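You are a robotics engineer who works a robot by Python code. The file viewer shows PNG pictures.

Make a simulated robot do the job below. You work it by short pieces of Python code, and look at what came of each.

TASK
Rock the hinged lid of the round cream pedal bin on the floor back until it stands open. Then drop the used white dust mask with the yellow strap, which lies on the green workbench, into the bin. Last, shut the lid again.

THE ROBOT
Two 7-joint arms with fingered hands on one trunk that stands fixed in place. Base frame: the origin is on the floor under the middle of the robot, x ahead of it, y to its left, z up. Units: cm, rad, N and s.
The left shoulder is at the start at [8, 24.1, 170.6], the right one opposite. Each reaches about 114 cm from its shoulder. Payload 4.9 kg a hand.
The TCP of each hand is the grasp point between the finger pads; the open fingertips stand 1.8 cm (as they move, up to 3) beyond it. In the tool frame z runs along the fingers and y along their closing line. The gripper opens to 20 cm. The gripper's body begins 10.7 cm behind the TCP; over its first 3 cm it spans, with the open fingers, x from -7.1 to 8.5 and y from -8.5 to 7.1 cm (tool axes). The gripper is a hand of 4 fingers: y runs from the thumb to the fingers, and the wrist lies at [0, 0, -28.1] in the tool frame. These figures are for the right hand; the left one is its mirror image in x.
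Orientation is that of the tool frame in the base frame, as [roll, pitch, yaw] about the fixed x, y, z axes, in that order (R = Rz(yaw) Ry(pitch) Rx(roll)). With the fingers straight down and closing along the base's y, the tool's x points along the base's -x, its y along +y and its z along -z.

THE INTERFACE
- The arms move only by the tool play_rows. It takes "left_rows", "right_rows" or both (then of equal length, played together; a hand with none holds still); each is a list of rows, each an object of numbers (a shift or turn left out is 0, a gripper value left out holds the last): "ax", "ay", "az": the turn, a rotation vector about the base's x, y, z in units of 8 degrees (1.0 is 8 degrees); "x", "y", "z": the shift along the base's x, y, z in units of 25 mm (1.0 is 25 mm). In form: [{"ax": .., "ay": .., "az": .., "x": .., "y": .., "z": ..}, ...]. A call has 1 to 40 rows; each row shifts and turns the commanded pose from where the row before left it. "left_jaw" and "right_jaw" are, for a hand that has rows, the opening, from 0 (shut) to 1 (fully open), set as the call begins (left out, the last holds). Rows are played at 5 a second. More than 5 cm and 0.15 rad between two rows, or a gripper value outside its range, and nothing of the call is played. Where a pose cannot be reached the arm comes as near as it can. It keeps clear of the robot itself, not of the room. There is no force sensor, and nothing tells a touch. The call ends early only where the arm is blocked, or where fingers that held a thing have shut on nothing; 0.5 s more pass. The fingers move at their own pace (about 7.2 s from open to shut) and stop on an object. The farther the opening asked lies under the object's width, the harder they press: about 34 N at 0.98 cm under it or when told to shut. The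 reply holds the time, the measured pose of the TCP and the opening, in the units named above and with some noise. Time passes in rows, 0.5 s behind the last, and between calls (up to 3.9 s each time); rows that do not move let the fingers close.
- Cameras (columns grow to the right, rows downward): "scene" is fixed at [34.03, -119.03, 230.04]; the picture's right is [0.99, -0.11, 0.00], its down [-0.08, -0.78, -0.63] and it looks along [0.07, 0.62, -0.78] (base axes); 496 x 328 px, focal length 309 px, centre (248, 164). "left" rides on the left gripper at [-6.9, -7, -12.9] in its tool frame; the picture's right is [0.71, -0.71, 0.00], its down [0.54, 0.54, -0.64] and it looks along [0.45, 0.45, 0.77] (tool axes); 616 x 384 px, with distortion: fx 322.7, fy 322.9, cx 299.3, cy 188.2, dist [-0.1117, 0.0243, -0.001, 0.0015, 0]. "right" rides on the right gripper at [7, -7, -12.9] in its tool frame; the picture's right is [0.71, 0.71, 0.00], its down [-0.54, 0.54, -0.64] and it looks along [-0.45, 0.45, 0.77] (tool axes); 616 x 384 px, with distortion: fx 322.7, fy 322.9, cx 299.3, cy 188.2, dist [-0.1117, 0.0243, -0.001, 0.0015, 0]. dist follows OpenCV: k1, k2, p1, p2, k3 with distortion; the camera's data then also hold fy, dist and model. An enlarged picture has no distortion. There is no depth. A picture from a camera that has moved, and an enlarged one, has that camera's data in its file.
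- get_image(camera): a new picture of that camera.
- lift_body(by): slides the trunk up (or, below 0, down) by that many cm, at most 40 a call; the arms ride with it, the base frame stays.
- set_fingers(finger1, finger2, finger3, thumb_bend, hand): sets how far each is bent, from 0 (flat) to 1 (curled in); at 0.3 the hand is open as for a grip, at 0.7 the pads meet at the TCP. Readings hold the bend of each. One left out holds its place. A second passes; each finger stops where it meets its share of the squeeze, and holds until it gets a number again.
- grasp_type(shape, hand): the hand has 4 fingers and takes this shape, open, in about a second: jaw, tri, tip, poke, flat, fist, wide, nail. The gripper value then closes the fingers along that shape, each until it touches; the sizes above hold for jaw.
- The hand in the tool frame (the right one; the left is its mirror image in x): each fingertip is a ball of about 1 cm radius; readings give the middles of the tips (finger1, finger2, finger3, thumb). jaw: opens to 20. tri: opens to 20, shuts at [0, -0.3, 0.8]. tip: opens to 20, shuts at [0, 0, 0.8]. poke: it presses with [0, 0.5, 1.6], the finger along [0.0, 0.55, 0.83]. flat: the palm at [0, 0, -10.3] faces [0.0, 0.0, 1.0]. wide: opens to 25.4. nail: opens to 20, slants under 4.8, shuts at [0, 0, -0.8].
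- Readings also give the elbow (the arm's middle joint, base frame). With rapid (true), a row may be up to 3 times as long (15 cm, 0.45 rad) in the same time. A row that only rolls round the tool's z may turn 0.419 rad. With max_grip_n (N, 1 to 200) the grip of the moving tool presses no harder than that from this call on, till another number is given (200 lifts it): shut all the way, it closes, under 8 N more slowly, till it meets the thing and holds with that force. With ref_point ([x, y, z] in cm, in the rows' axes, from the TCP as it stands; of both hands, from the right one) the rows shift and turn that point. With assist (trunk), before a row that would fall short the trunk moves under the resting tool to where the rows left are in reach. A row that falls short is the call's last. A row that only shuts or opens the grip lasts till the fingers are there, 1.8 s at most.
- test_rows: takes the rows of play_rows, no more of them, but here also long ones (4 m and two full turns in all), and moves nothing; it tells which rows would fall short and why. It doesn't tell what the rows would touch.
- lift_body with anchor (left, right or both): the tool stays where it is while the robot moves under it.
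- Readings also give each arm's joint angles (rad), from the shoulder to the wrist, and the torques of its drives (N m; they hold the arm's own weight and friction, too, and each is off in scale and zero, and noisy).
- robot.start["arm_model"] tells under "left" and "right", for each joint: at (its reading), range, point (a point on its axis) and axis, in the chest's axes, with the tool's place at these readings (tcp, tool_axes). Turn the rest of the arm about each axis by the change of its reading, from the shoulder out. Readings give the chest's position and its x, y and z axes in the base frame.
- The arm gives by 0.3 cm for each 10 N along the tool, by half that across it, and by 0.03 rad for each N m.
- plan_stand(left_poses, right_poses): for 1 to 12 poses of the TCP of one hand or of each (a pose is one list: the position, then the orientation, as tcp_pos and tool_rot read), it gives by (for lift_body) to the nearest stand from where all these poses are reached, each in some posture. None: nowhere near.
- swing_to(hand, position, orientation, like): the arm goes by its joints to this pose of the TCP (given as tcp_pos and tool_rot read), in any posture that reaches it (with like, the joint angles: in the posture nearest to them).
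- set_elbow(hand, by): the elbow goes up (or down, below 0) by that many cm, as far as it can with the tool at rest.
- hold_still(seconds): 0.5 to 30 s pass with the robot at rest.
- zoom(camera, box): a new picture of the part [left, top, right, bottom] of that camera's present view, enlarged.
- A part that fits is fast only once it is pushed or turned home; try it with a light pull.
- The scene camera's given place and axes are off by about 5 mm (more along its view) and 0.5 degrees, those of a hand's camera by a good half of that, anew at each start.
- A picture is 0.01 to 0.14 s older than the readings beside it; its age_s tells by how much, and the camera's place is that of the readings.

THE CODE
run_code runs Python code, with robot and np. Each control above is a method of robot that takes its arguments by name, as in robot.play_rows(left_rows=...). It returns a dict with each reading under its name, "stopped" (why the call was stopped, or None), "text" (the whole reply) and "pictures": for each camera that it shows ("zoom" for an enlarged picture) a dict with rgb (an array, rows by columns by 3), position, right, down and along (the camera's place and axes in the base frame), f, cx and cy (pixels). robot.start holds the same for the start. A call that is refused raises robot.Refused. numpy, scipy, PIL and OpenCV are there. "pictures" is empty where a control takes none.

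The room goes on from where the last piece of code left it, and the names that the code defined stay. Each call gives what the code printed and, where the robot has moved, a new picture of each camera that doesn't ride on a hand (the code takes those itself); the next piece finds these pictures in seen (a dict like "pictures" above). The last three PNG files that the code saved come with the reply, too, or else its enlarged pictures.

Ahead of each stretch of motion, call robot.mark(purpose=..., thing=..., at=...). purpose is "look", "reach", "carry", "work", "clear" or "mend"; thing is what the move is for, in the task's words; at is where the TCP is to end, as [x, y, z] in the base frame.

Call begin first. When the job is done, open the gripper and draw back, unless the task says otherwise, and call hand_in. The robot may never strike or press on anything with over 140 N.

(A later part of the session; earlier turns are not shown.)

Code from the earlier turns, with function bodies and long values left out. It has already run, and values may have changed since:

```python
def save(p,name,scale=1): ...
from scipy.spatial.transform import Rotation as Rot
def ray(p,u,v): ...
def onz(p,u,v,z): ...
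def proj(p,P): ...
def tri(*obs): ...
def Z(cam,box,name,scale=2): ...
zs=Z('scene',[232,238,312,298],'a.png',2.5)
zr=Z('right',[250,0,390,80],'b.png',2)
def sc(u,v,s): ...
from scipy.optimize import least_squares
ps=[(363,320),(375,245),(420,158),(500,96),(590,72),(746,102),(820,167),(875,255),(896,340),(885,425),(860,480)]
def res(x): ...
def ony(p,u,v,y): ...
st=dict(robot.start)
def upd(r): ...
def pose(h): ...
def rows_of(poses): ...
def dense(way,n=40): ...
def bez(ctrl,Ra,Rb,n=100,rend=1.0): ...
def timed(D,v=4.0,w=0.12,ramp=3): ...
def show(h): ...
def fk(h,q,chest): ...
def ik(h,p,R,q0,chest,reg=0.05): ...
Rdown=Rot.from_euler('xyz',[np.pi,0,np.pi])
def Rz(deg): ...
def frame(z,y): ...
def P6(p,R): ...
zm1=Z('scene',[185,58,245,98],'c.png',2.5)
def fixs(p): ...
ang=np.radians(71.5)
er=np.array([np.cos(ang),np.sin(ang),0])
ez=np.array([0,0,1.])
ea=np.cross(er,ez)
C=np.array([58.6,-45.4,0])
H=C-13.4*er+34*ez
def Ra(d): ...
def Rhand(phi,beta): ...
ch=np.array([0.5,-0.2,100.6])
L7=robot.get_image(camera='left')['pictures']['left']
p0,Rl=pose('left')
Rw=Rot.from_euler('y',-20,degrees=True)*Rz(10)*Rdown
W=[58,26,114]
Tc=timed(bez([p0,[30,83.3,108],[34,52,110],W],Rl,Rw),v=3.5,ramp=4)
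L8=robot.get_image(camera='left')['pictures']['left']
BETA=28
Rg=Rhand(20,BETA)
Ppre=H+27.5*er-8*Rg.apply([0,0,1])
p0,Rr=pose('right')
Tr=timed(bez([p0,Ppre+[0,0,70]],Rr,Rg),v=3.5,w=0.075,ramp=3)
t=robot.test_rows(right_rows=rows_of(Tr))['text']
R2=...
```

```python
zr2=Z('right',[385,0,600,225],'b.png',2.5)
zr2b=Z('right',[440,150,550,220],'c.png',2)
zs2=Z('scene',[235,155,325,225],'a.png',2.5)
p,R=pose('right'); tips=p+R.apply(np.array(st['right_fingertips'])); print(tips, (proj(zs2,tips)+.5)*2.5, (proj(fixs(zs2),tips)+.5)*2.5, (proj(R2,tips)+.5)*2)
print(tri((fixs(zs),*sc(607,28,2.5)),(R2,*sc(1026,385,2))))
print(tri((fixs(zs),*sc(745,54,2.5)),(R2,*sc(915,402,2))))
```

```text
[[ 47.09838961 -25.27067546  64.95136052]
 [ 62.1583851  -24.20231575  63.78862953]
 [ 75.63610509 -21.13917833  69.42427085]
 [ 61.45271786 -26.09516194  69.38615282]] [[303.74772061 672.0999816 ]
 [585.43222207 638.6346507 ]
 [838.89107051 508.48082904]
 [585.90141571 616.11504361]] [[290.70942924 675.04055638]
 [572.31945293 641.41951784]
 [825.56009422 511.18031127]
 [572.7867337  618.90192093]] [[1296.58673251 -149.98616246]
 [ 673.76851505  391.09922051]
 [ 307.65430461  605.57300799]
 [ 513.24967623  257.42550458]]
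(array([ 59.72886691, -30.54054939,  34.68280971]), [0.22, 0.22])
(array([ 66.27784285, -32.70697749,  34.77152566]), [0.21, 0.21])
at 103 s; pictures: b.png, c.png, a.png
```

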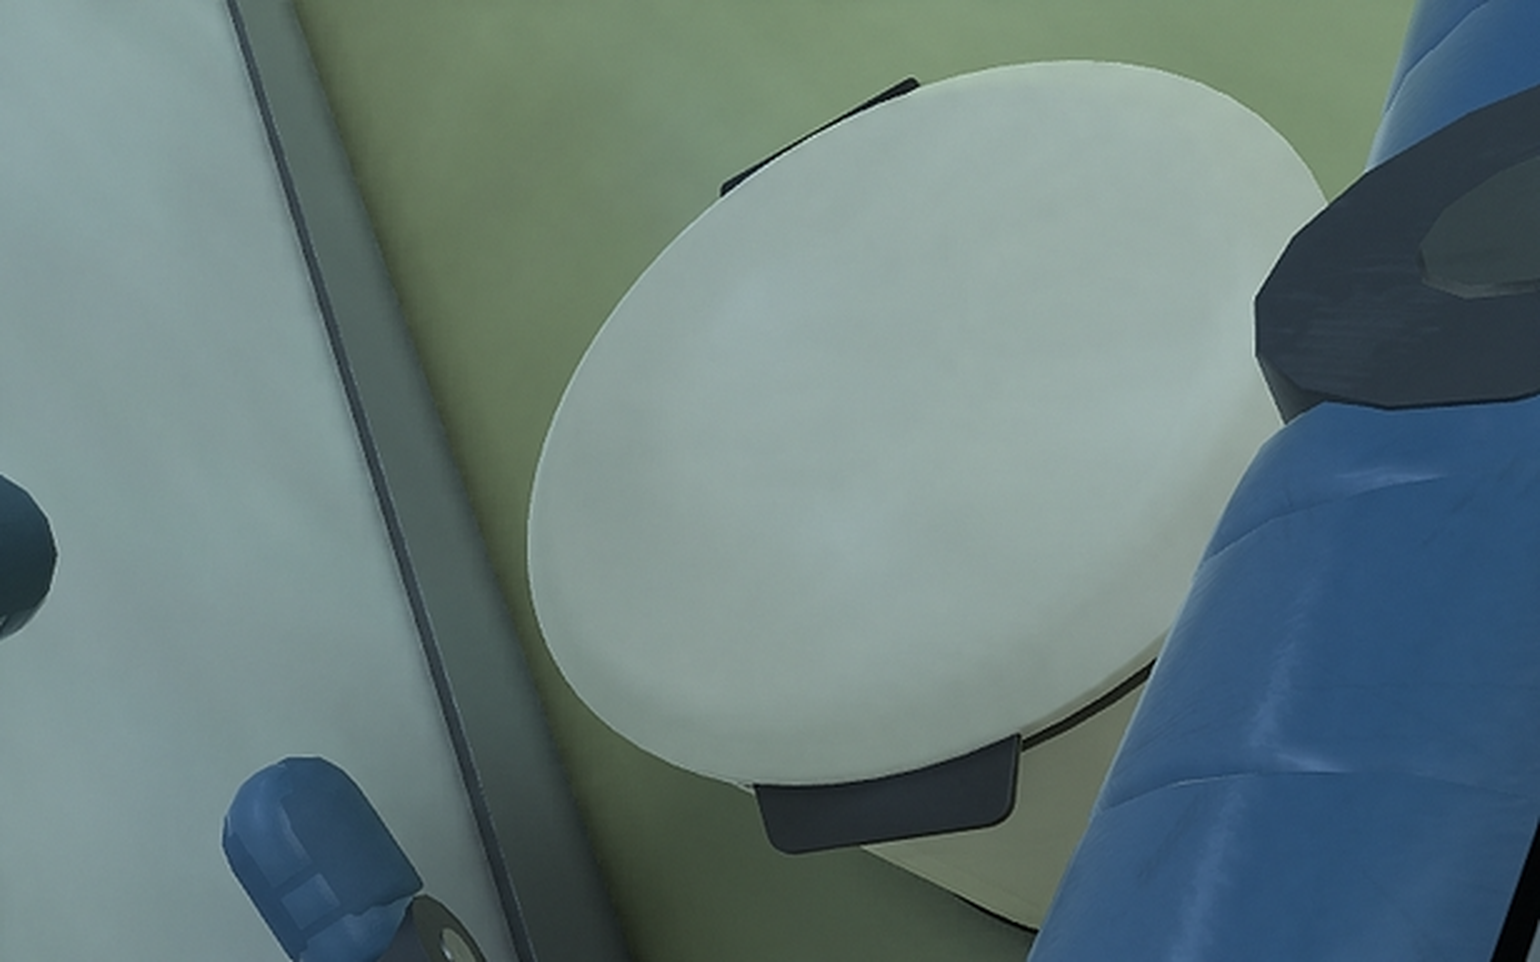

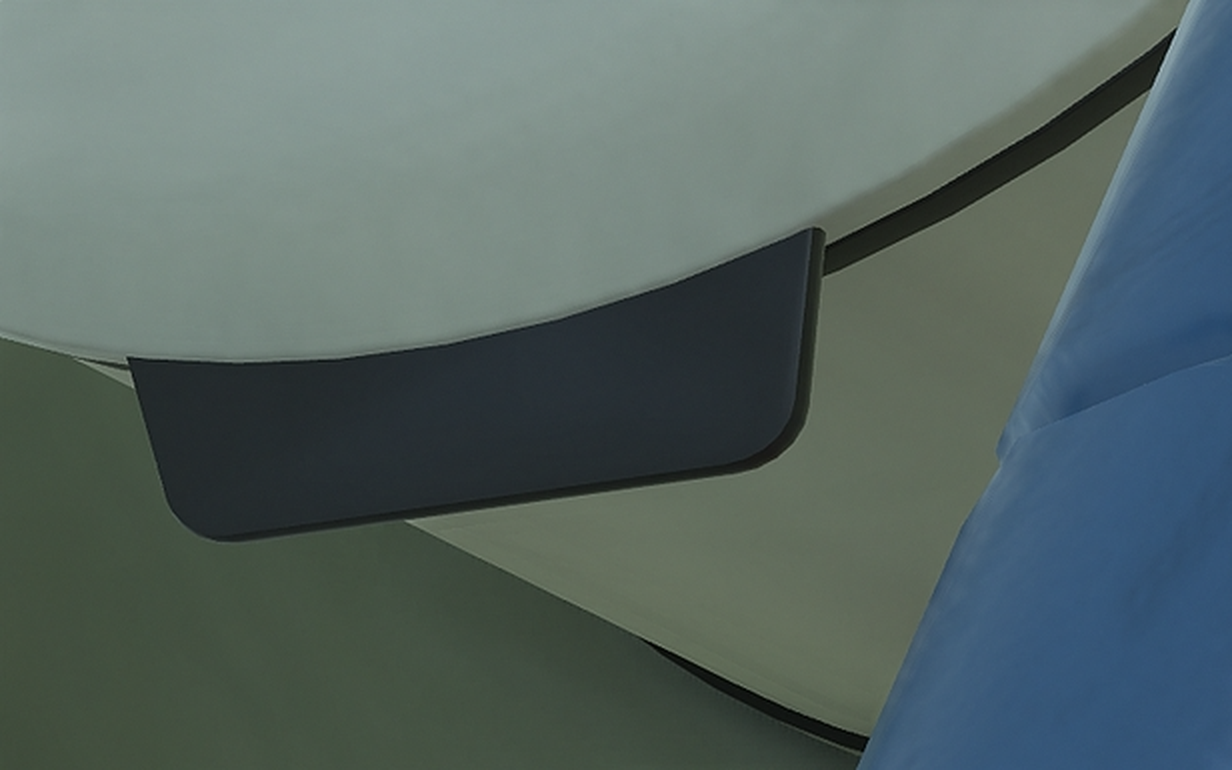

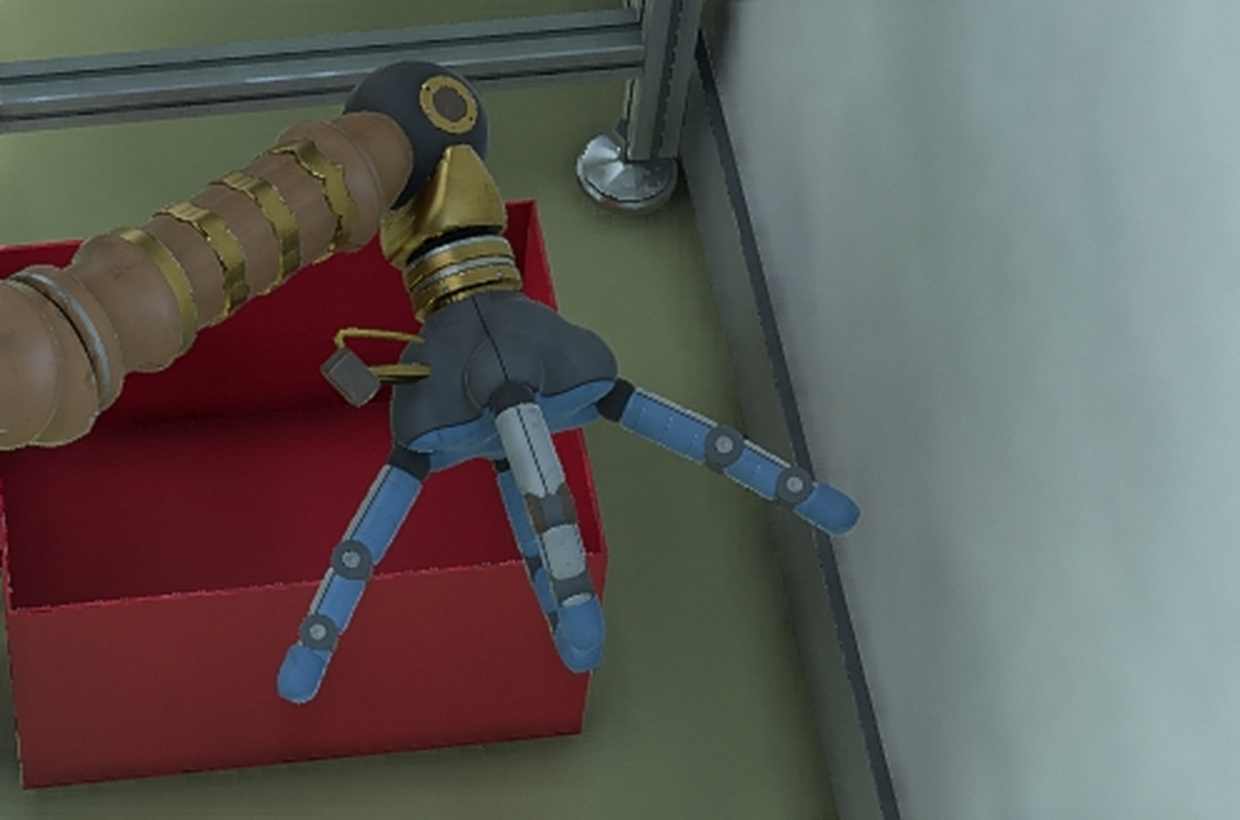

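```python
r=upd(robot.lift_body(by=-30)); show('right'); show('left')
R3=robot.get_image(camera='right')['pictures']['right']; save(R3,'r.png',2)
zs3=Z('scene',[232,205,312,295],'a.png',2.5)
p,R=pose('right'); tips3=p+R.apply(np.array(st['right_fingertips'])); print(tips3, (proj(zs3,tips3)+.5)*2.5)
zr3=Z('right',[170,30,420,220],'b.png',2)
```

```text
t 111.4 stopped None chest [0.33, 0.12, 100.59]
  right tcp_pos [61.62, -24.45, 36.9]
  right tool_rot [-1.882, 0.155, -3.0]
  right opening 4.05
  right bend [0.0, 0.62, 0.0, 0.62]
  right fingertips [[14.65, -0.02, -1.27], [-0.05, 2.96, 0.81], [-14.53, 0.03, -1.32], [0.04, -2.99, 0.76]]
  right joint angles [0.031, 0.323, -0.782, 1.093, -0.901, -1.93, -1.009]
  right joint torques [-0.91, 23.44, 3.71, 10.43, -1.8, -0.66, 0.11]
  right elbow [25.2, -21.73, 59.08]
t 111.4 stopped None chest [0.33, 0.12, 100.59]
  left tcp_pos [57.84, 26.03, 43.75]
  left tool_rot [-3.071, 0.345, -2.954]
  left opening 11.56
  left bend [0.5, 0.51, 0.49, 0.44]
  left fingertips [[-5.99, -0.15, 0.8], [-0.01, 5.58, 0.71], [6.22, 0.03, 0.83], [0.03, -7.36, 0.92]]
  left joint angles [-1.063, -0.14, 1.023, 2.1, 0.099, -1.67, 1.84]
  left joint torques [0.95, 4.62, 4.72, 12.21, -0.22, 0.68, 0.13]
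  left elbow [8.82, 29.31, 55.91]
[[ 47.05838961 -25.31067546  35.04136052]
 [ 62.1183851  -24.24231575  33.87862953]
 [ 75.59610509 -21.17917833  39.51427085]
 [ 61.41271786 -26.13516194  39.47615282]] [[441.63666795 268.64196917]
 [636.89138631 243.02805061]
 [812.14171372 154.43723262]
 [636.43135248 232.88774341]]
at 114 s; pictures: scene, r.png, a.png, b.png
```

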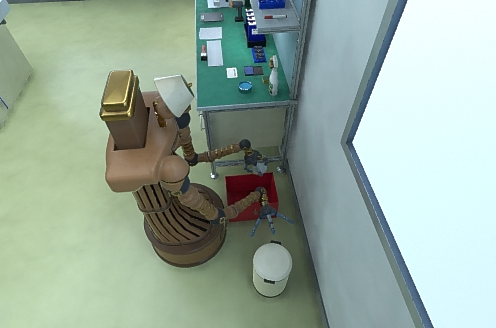

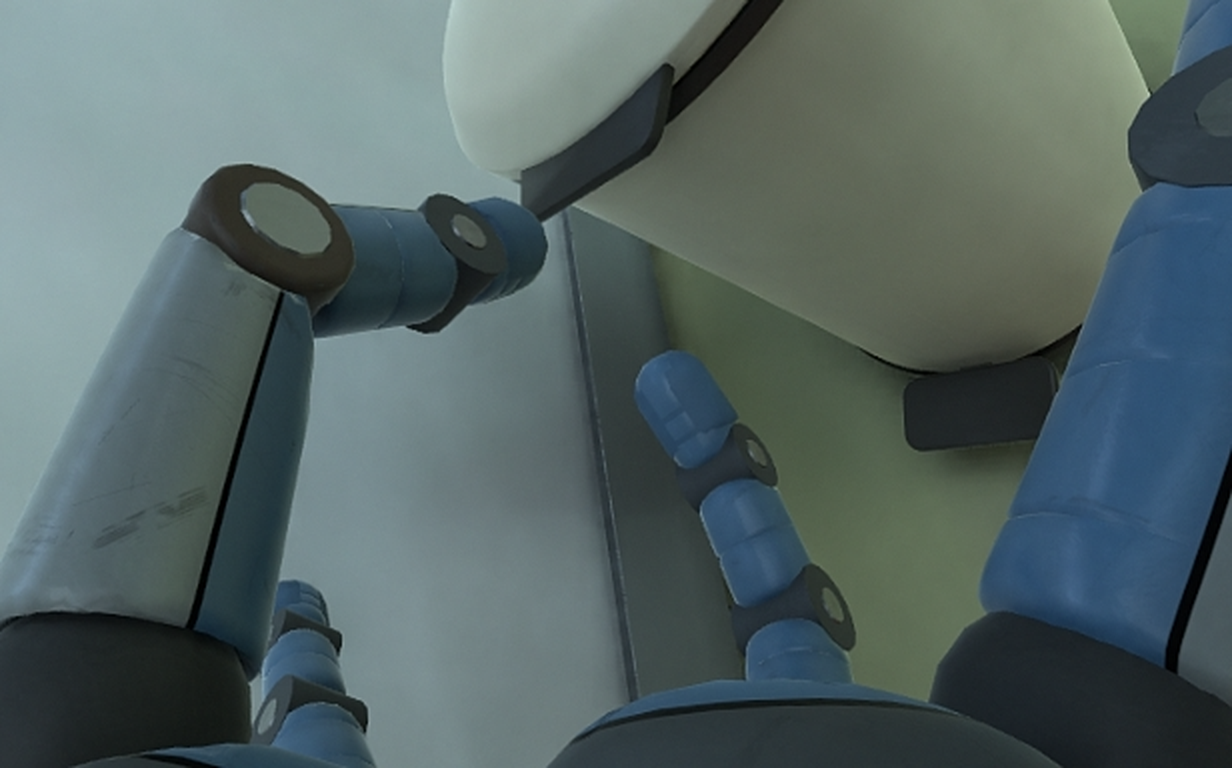

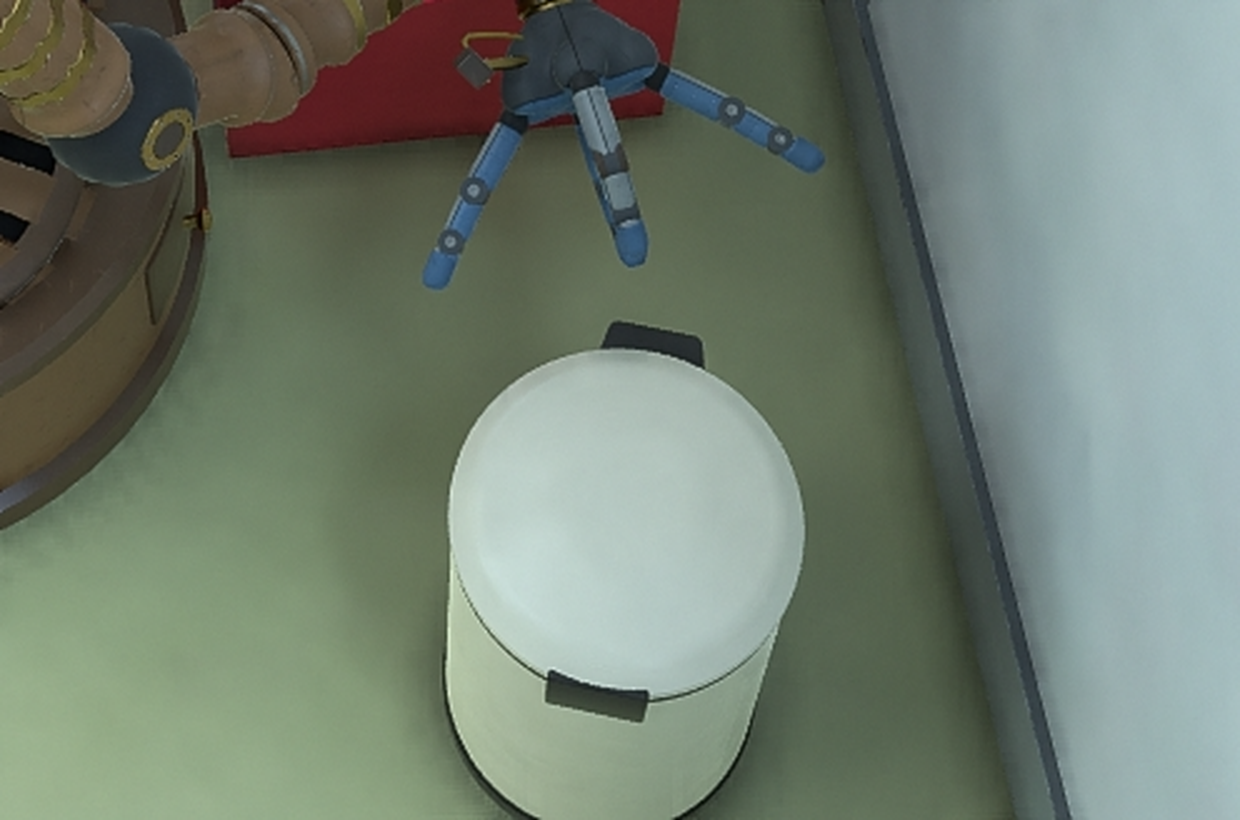

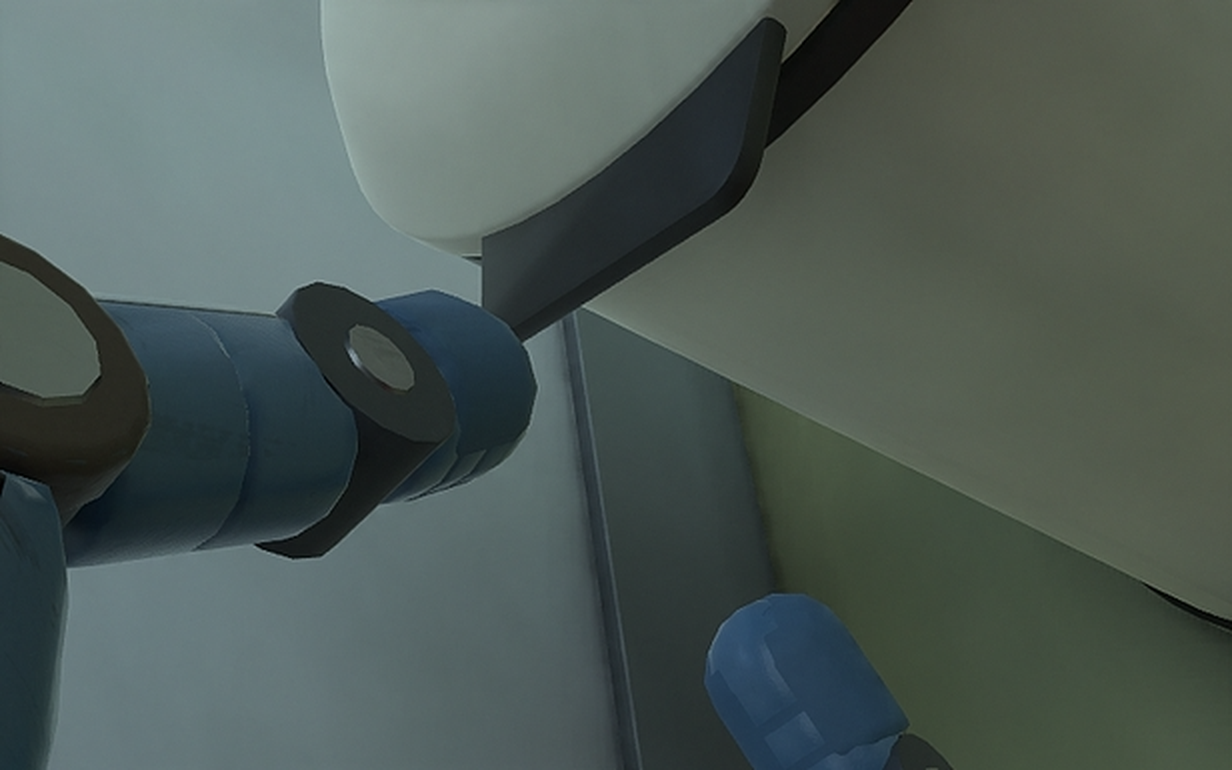

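```python
tipsL=np.array([[23.163,73.853,105.252],[36.577,73.720,105.184]])
obs=[(zm1,tipsL[0],(352,112)),(zm1,tipsL[1],(750,86)),(zs2,tips[0],(299,681)),(zs2,tips[1],(582,649)),(zs2,tips[2],(838,512)),(zs3,tips3[0],(437,274)),(zs3,tips3[1],(633,251)),(zs3,tips3[2],(810,158))]
def adj(p,x):
    q=dict(p); dR=Rot.from_rotvec(x[:3])
    for k in('right','down','along'): q[k]=dR.apply(np.array(p[k]))
    q['position']=np.array(p['position'])+x[3:6]; return q
def rs(x): return np.r_[np.concatenate([(proj(adj(p,x),P)[0]-sc(*uv,2.5))/p['f']*210/0.12 for p,P,uv in obs]),x[:3]/0.009,x[3:]/0.6]
fx=least_squares(rs,np.zeros(6)); print(fx.x,np.round(fx.fun,1))
def fixs(p): return adj(p,fx.x)
A=tri((zr2b,*sc(815,228,2)),(zr3,*sc(766,18,2))); B=tri((zr2b,*sc(127,357,2)),(zr3,*sc(483,237,2))); print('roots',A,B)
print('roots+scene',tri((zr2b,*sc(815,228,2)),(zr3,*sc(766,18,2)),(zr,*sc(874,405,2))),tri((zr2b,*sc(127,357,2)),(zr3,*sc(483,237,2)),(zr,*sc(636,525,2))))
print('corner',tri((zr2b,*sc(793,452,2)),(zr3,*sc(735,186,2))), tri((zr2b,*sc(793,452,2)),(zr3,*sc(735,186,2)),(fixs(zs),*sc(607,28,2.5))))
zt=(A[0][2]+B[0][2])/2
for u,v in [(230,534),(730,463),(460,343)]: print('edge',onz(zr2b,*sc(u,v,2),zt))
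pr2=[(528,560),(545,440),(610,315),(700,215),(935,80),(1080,60),(1200,85),(1300,160),(1150,632),(1030,730),(900,772),(760,783),(650,750),(560,675)]
Q=np.array([onz(zr2,*sc(u,v,2.5),zt) for u,v in pr2])
g=least_squares(lambda x:np.hypot(Q[:,0]-x[0],Q[:,1]-x[1])-x[2],[55,-50,12]); print('lid R2',g.x,np.round(g.fun,2))
Q=np.array([onz(fixs(zs),*sc(u,v,2.5),zt) for u,v in ps+[(440,512),(750,573)]])
g=least_squares(lambda x:np.hypot(Q[:,0]-x[0],Q[:,1]-x[1])-x[2],[55,-50,12]); print('lid scene',g.x,np.round(g.fun,2))
print('hinge ends',tri((fixs(zs),*sc(510.5,577,2.5)),(zr2,*sc(921,93,2.5))),tri((fixs(zs),*sc(659,609,2.5)),(zr2,*sc(727,201,2.5))))
for z in (34,34.5,35): print(z,onz(fixs(zs),*sc(510.5,577,2.5),z),onz(fixs(zs),*sc(659,609,2.5),z))
```

```text
[ 1.17763337e-03 -2.78396202e-04 -4.87251012e-03 -1.98733278e-01
  5.95612182e-01 -4.90915411e-01] [ 0.6 -0.7 -0.4  0.6  0.1 -0.1 -0.1 -1.5 -1.2  1.1  0.8  1.   0.7 -1.2
 -0.3  0.8  0.1 -0.  -0.5 -0.3  1.  -0.8]
roots (array([ 57.86845702, -32.48682668,  35.89031496]), [0.13, 0.13]) (array([ 65.23075614, -35.03516751,  35.83249129]), [0.17, 0.17])
roots+scene (array([ 58.0809373 , -32.8603851 ,  35.50872515]), [0.24, 0.24, 0.21]) (array([ 65.48339837, -35.35606243,  35.53340717]), [0.25, 0.23, 0.14])
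corner (array([ 59.16822835, -30.26250437,  35.81465294]), [0.11, 0.11]) (array([ 59.2588619 , -30.43499172,  35.61175347]), [0.15, 0.13, 0.06])
edge [ 65.0914823  -32.12870108  35.86140313]
edge [ 59.84954139 -30.37139707  35.86140313]
edge [ 61.75971251 -33.07584658  35.86140313]
lid R2 [ 57.99960816 -45.20720107  12.57273831] [-0.06 -0.01 -0.    0.01  0.06 -0.01 -0.04  0.02 -0.23  0.22  0.04  0.02
 -0.09  0.07]
lid scene [ 57.87260599 -45.39359281  12.5256606 ] [-0.12 -0.12  0.05  0.11  0.08  0.15 -0.2  -0.18  0.01  0.07  0.1   0.04
  0.02]
hinge ends (array([ 50.81664024, -56.08106123,  34.96793706]), [0.01, 0.01]) (array([ 57.3829294 , -58.24907587,  35.02039125]), [0.12, 0.12])
34 [ 50.89467673 -55.77045545  34.        ] [ 57.38497091 -57.93948994  34.        ]
34.5 [ 50.85104725 -55.93068103  34.5       ] [ 57.32474638 -58.09416951  34.5       ]
35 [ 50.80741777 -56.09090661  35.        ] [ 57.26452185 -58.24884908  35.        ]
at 114 s; pictures: none, as the robot has not moved
```

```python
ang=np.radians(71.7); er=np.array([np.cos(ang),np.sin(ang),0]); ea=np.cross(er,ez)
C=np.array([57.95,-45.3,0]); H=np.array([54.05,-57.15,35.05])
env={}
for u,v in [(321,20),(326,80),(340,135),(360,185),(385,220),(420,240),(460,256)]:
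    o,d=ray(zr3,*sc(u,v,2)); P=o+np.outer(np.linspace(10,50,800),d); rr=np.hypot(*(P-C)[:,:2].T)
    for r_ in (4,8,10,10.5,11,11.5,12,12.4):
        m=rr<r_
        if m.any(): env[r_]=min(env.get(r_,99),round(P[m,2].min(),2))
print(env)
HT=0.55  # tab mid-plane above the hinge axis
def cage(th,psi,rho,h,op):
    # lower fingertip centre at (rho,h) in lid axes
    R=Rhand(th+psi,BETA); Pl=H+Ra(th).apply(rho*er+(HT+h)*ez)
    return Pl-R.apply([0,op/2+1,0.8]),R
def psi_of(th): return 20*max(0,1-th/80)
OP=2.2
Pa,Ra0=cage(0,20,26.45,-1.65,OP)
print(Pa)
for nm,tp in (('f1',[14.65,0,-1.27]),('th',[0,-OP/2-1,0.8]),('f2',[0,OP/2+1,0.8])):
    P=Pa+Ra0.apply(tp); print(nm,P,np.hypot(*(P-C)[:2]))
p0,Rr=pose('right')
way=[(p0,Rr),(Pa,Ra0)]+[cage(t,psi_of(t),26.3,-1.2,OP) for t in np.arange(5,111,5)]
print(robot.test_rows(right_rows=rows_of(way))['text'])
q=np.array(st['right_joint angles'])
for P,R in way[1::3]:
    q,e=ik('right',P,R,q,np.array(st['chest position'])); print(np.round(q,2),round(e,2))
```

```text
{10: np.float64(37.79), 10.5: np.float64(37.49), 11: np.float64(37.21), 11.5: np.float64(36.82), 12: np.float64(36.36), 12.4: np.float64(33.64)}
[ 61.98141065 -31.97149508  36.16494319]
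f1 [ 47.43587715 -32.85842395  34.19613333] 16.289247801802173
th [ 61.90405513 -33.4015312   37.89670901] 12.53826590382218
f2 [ 62.35510046 -32.03769612  33.95      ] 13.974749170105794
every row is in reach
right fingertips at the last pose, as now bent (base frame): [[38.3, -60.9, 54.3], [51.8, -64.3, 60.1], [61.2, -73.6, 67.3], [50.0, -69.6, 58.0]]
[ 0.21  0.25 -0.76  1.16 -1.02 -1.78 -1.09] 0.0
[ 0.32  0.13 -0.7   1.56 -1.02 -1.74 -1.31] 0.0
[ 0.4   0.08 -0.63  1.86 -0.9  -1.73 -1.48] 0.0
[ 0.49  0.07 -0.55  2.08 -0.7  -1.76 -1.63] 0.0
[ 0.6   0.1  -0.43  2.23 -0.43 -1.83 -1.74] 0.0
[ 0.72  0.16 -0.28  2.27 -0.12 -1.91 -1.81] 0.0
[ 0.85  0.25 -0.11  2.18  0.24 -1.97 -1.84] 0.0
[ 0.95  0.34  0.04  1.98  0.53 -2.   -1.87] 0.0
at 118 s; pictures: scene
```

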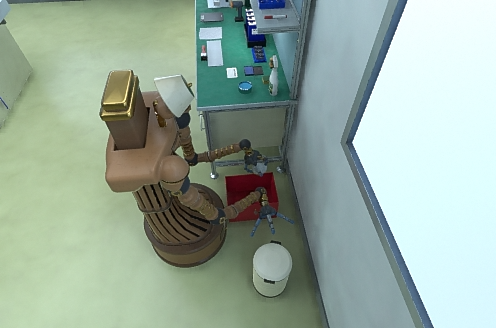

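```python
robot.mark(purpose='reach',thing='hinged lid of the pedal bin',at=Pa.tolist())
p0,Rr=pose('right')
T=timed(bez([p0,Pa],Rr,Ra0),v=1.5,ramp=3)
r=upd(robot.play_rows(right_rows=rows_of(T),right_jaw=OP/20)); show('right')
def lidtips():
    p,R=pose('right'); tp=p+R.apply(np.array(st['right_fingertips']))-H
    for i in (1,3): print(' tip',i,'rho %.2f ang %.1f a %.2f'%(np.hypot(tp[i]@er,tp[i]@ez),np.degrees(np.arctan2(tp[i]@ez,tp[i]@er)),tp[i]@ea))
lidtips()
R4=robot.get_image(camera='right')['pictures']['right']; save(R4,'r.png',2)
zr4=Z('right',[220,90,400,230],'b.png',2)
```

```text
t 121.4 stopped None chest [0.33, 0.09, 100.59]
  right tcp_pos [62.2, -31.91, 35.9]
  right tool_rot [-1.88, 0.162, -2.998]
  right opening 2.22
  right bend [0.0, 0.66, 0.0, 0.66]
  right fingertips [[14.65, -0.02, -1.27], [-0.05, 2.14, 0.85], [-14.53, 0.03, -1.32], [0.03, -2.1, 0.78]]
  right joint angles [0.202, 0.25, -0.768, 1.154, -1.016, -1.789, -1.075]
  right joint torques [-0.73, 21.44, 2.39, 11.51, -1.91, -0.76, 0.01]
  right elbow [22.29, -24.15, 57.9]
 tip 1 rho 26.61 ang -3.0 a 0.26
 tip 3 rho 25.28 ang 5.9 a 0.15
at 123 s; pictures: scene, r.png, b.png
```

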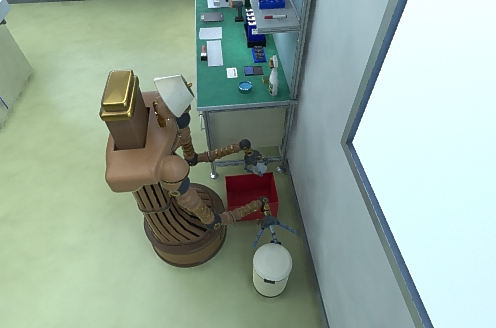

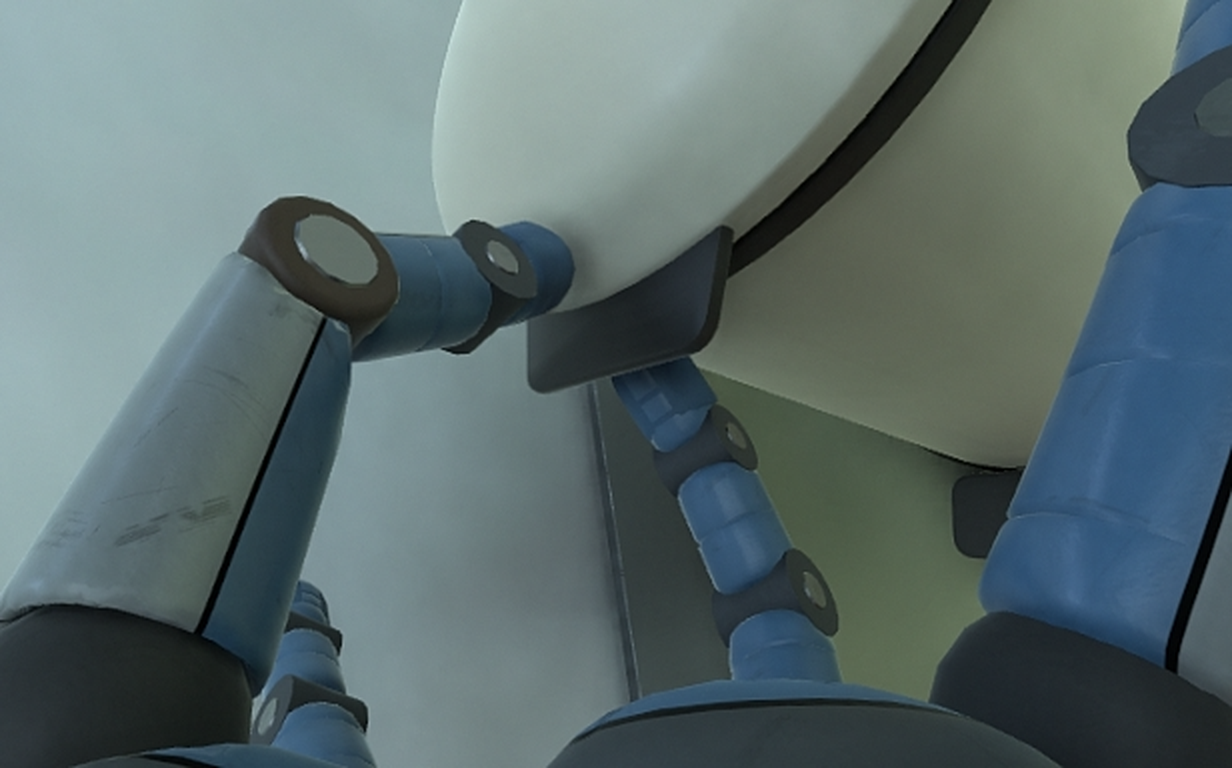

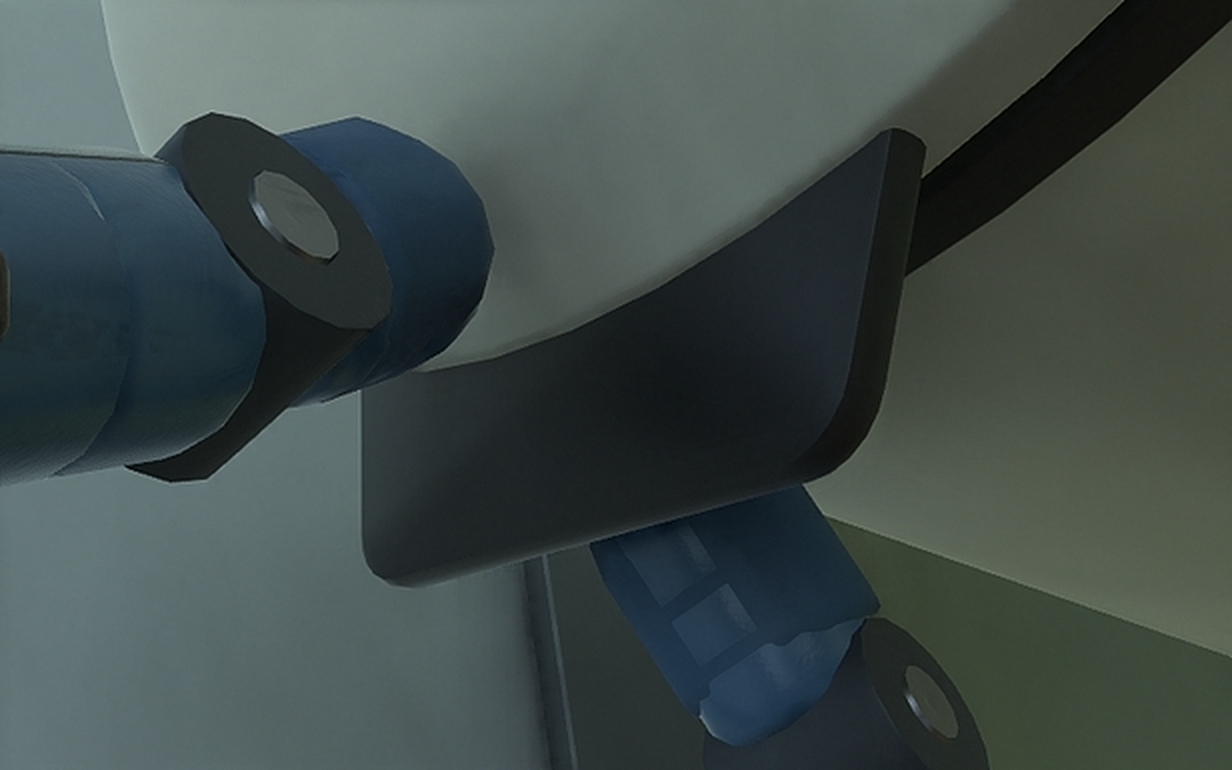

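```python
print('root',tri((zr2b,*sc(815,228,2)),(zr3,*sc(766,18,2)),(zr4,*sc(890,128,2))))
for u,v in [(430,575),(780,470)]:
    P=onz(zr4,*sc(u,v,2),35.85)-H; print('edge rho',P@er,P@ea)
p0,Rr=pose('right')
way=[(p0,Rr)]+[cage(t,psi_of(t),26.25,-1.2,OP) for t in np.arange(2.5,55.1,2.5)]
T=timed(dense(way,4),v=1.8,w=0.07,ramp=4); print(len(T))
robot.mark(purpose='work',thing='hinged lid of the pedal bin',at=cage(95,0,26.3,-1.2,OP)[0].tolist())
r=upd(robot.play_rows(right_rows=rows_of(T))); show('right'); lidtips()
R5=robot.get_image(camera='right')['pictures']['right']; save(R5,'r.png',2)
zr5=Z('right',[220,90,400,230],'b.png',2)
zs5=Z('scene',[232,210,312,300],'a.png',2.5)
```

```text
root (array([ 57.86825758, -32.48822515,  35.83078788]), [0.13, 0.14, 0.07])
edge rho 27.33013722332207 1.7152507984370053
edge rho 27.29889906942365 -3.1419581711578113
20
t 127.5 stopped None chest [0.19, -0.01, 100.59]
  right tcp_pos [58.02, -43.7, 57.79]
  right tool_rot [-2.584, 0.425, 3.071]
  right opening 2.23
  right bend [0.0, 0.66, 0.0, 0.66]
  right fingertips [[14.65, -0.02, -1.27], [-0.05, 2.14, 0.85], [-14.53, 0.03, -1.32], [0.03, -2.1, 0.78]]
  right joint angles [0.546, 0.07, -0.463, 2.208, -0.538, -1.805, -1.707]
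  right joint torques [0.03, 16.93, 1.48, 10.7, -0.94, 1.07, 0.06]
  right elbow [14.75, -26.19, 56.47]
 tip 1 rho 26.18 ang 53.6 a -0.01
 tip 3 rho 25.99 ang 62.9 a -0.12
at 130 s; pictures: scene, r.png, b.png, a.png
```

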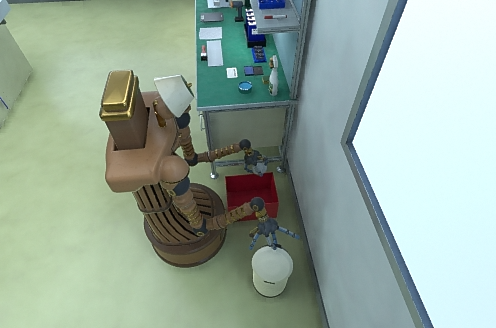

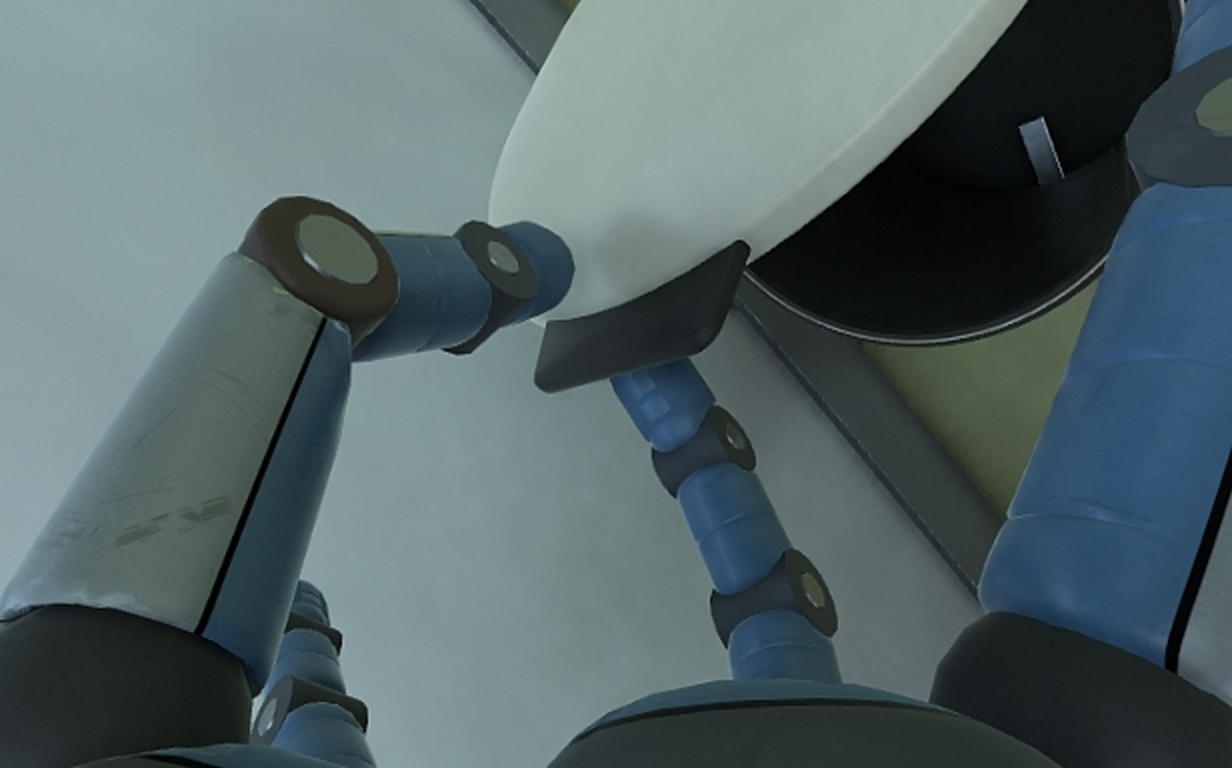

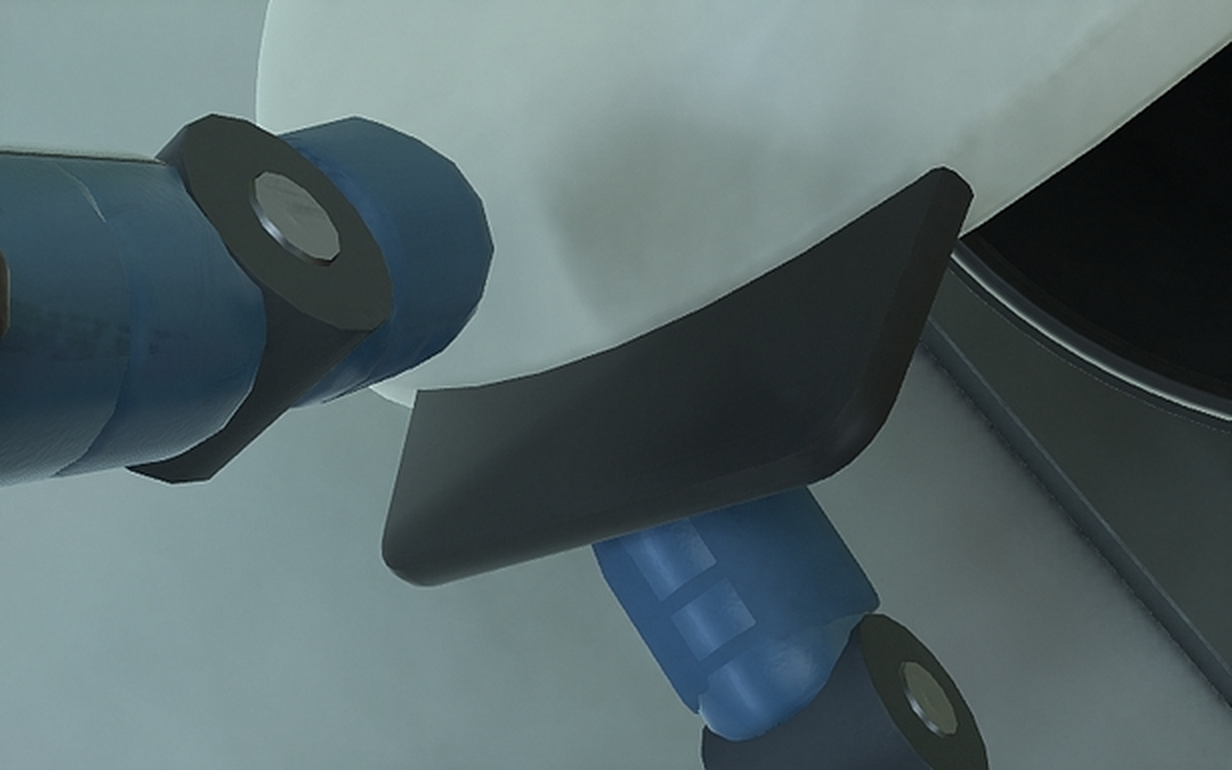

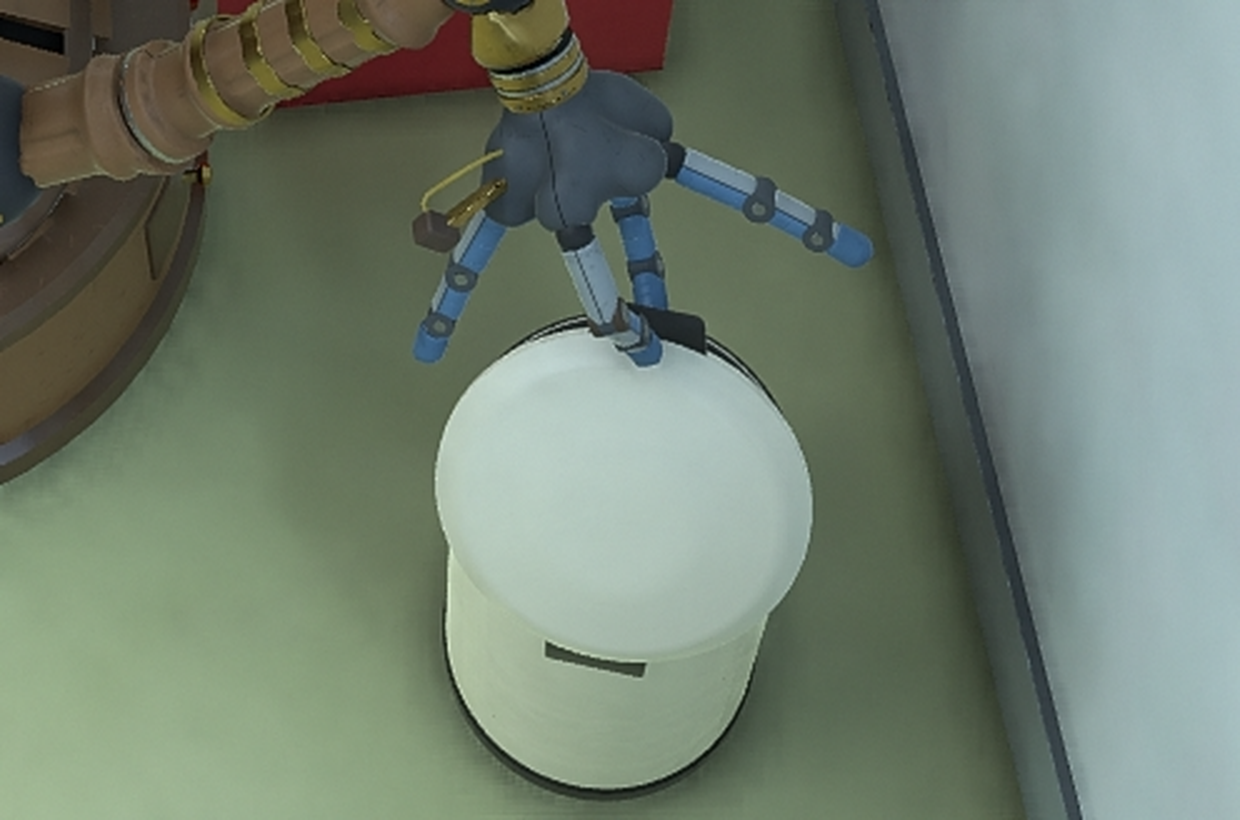

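```python
rootA=np.array([57.87,-32.49,35.83]); aA=(rootA-H)@ea
def root_polar(p,u,v,s=2):
    o,d=ray(p,*sc(u,v,s)); t=(aA-(o-H)@ea)/(d@ea); P=o+t*d-H
    return np.hypot(P@er,P@ez),np.degrees(np.arctan2(P@ez,P@er))
print(root_polar(zr4,890,128),root_polar(zr5,940,167))
rho_now=root_polar(zr5,940,167)[0]-root_polar(zr4,890,128)[0]
if abs(rho_now)<0.5:
    p0,Rr=pose('right')
    way=[(p0,Rr)]+[cage(t,max(psi_of(t),3),26.3+rho_now,-1.2,OP) for t in np.arange(58,88.1,2.5)]
    T=timed(dense(way,4),v=1.6,w=0.06,ramp=4); print(len(T))
    r=upd(robot.play_rows(right_rows=rows_of(T))); show('right'); lidtips()
    R6=robot.get_image(camera='right')['pictures']['right']; save(R6,'r.png',2)
    zr6=Z('right',[220,90,400,230],'b.png',2)
    zs6=Z('scene',[232,210,312,300],'a.png',2.5)
```

```text
(np.float64(24.630958830267517), np.float64(1.6075858640191776)) (np.float64(24.36096080620675), np.float64(57.24385815828931))
15
t 138.0 stopped None chest [0.22, -0.09, 100.67]
  right tcp_pos [53.57, -57.57, 61.71]
  right tool_rot [3.121, 0.49, 2.815]
  right opening 2.28
  right bend [0.0, 0.66, 0.0, 0.66]
  right fingertips [[14.65, -0.02, -1.27], [-0.05, 2.14, 0.85], [-14.53, 0.03, -1.32], [0.03, -2.1, 0.78]]
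  right joint angles [0.878, 0.23, -0.154, 2.204, 0.257, -1.965, -1.813]
  right joint torques [-0.52, 19.99, 1.61, 10.21, 0.09, 1.22, -0.03]
  right elbow [17.32, -34.46, 58.1]
 tip 1 rho 26.02 ang 86.5 a 0.11
 tip 3 rho 26.05 ang 95.8 a 0.02
at 140 s; pictures: scene, r.png, b.png, a.png
```

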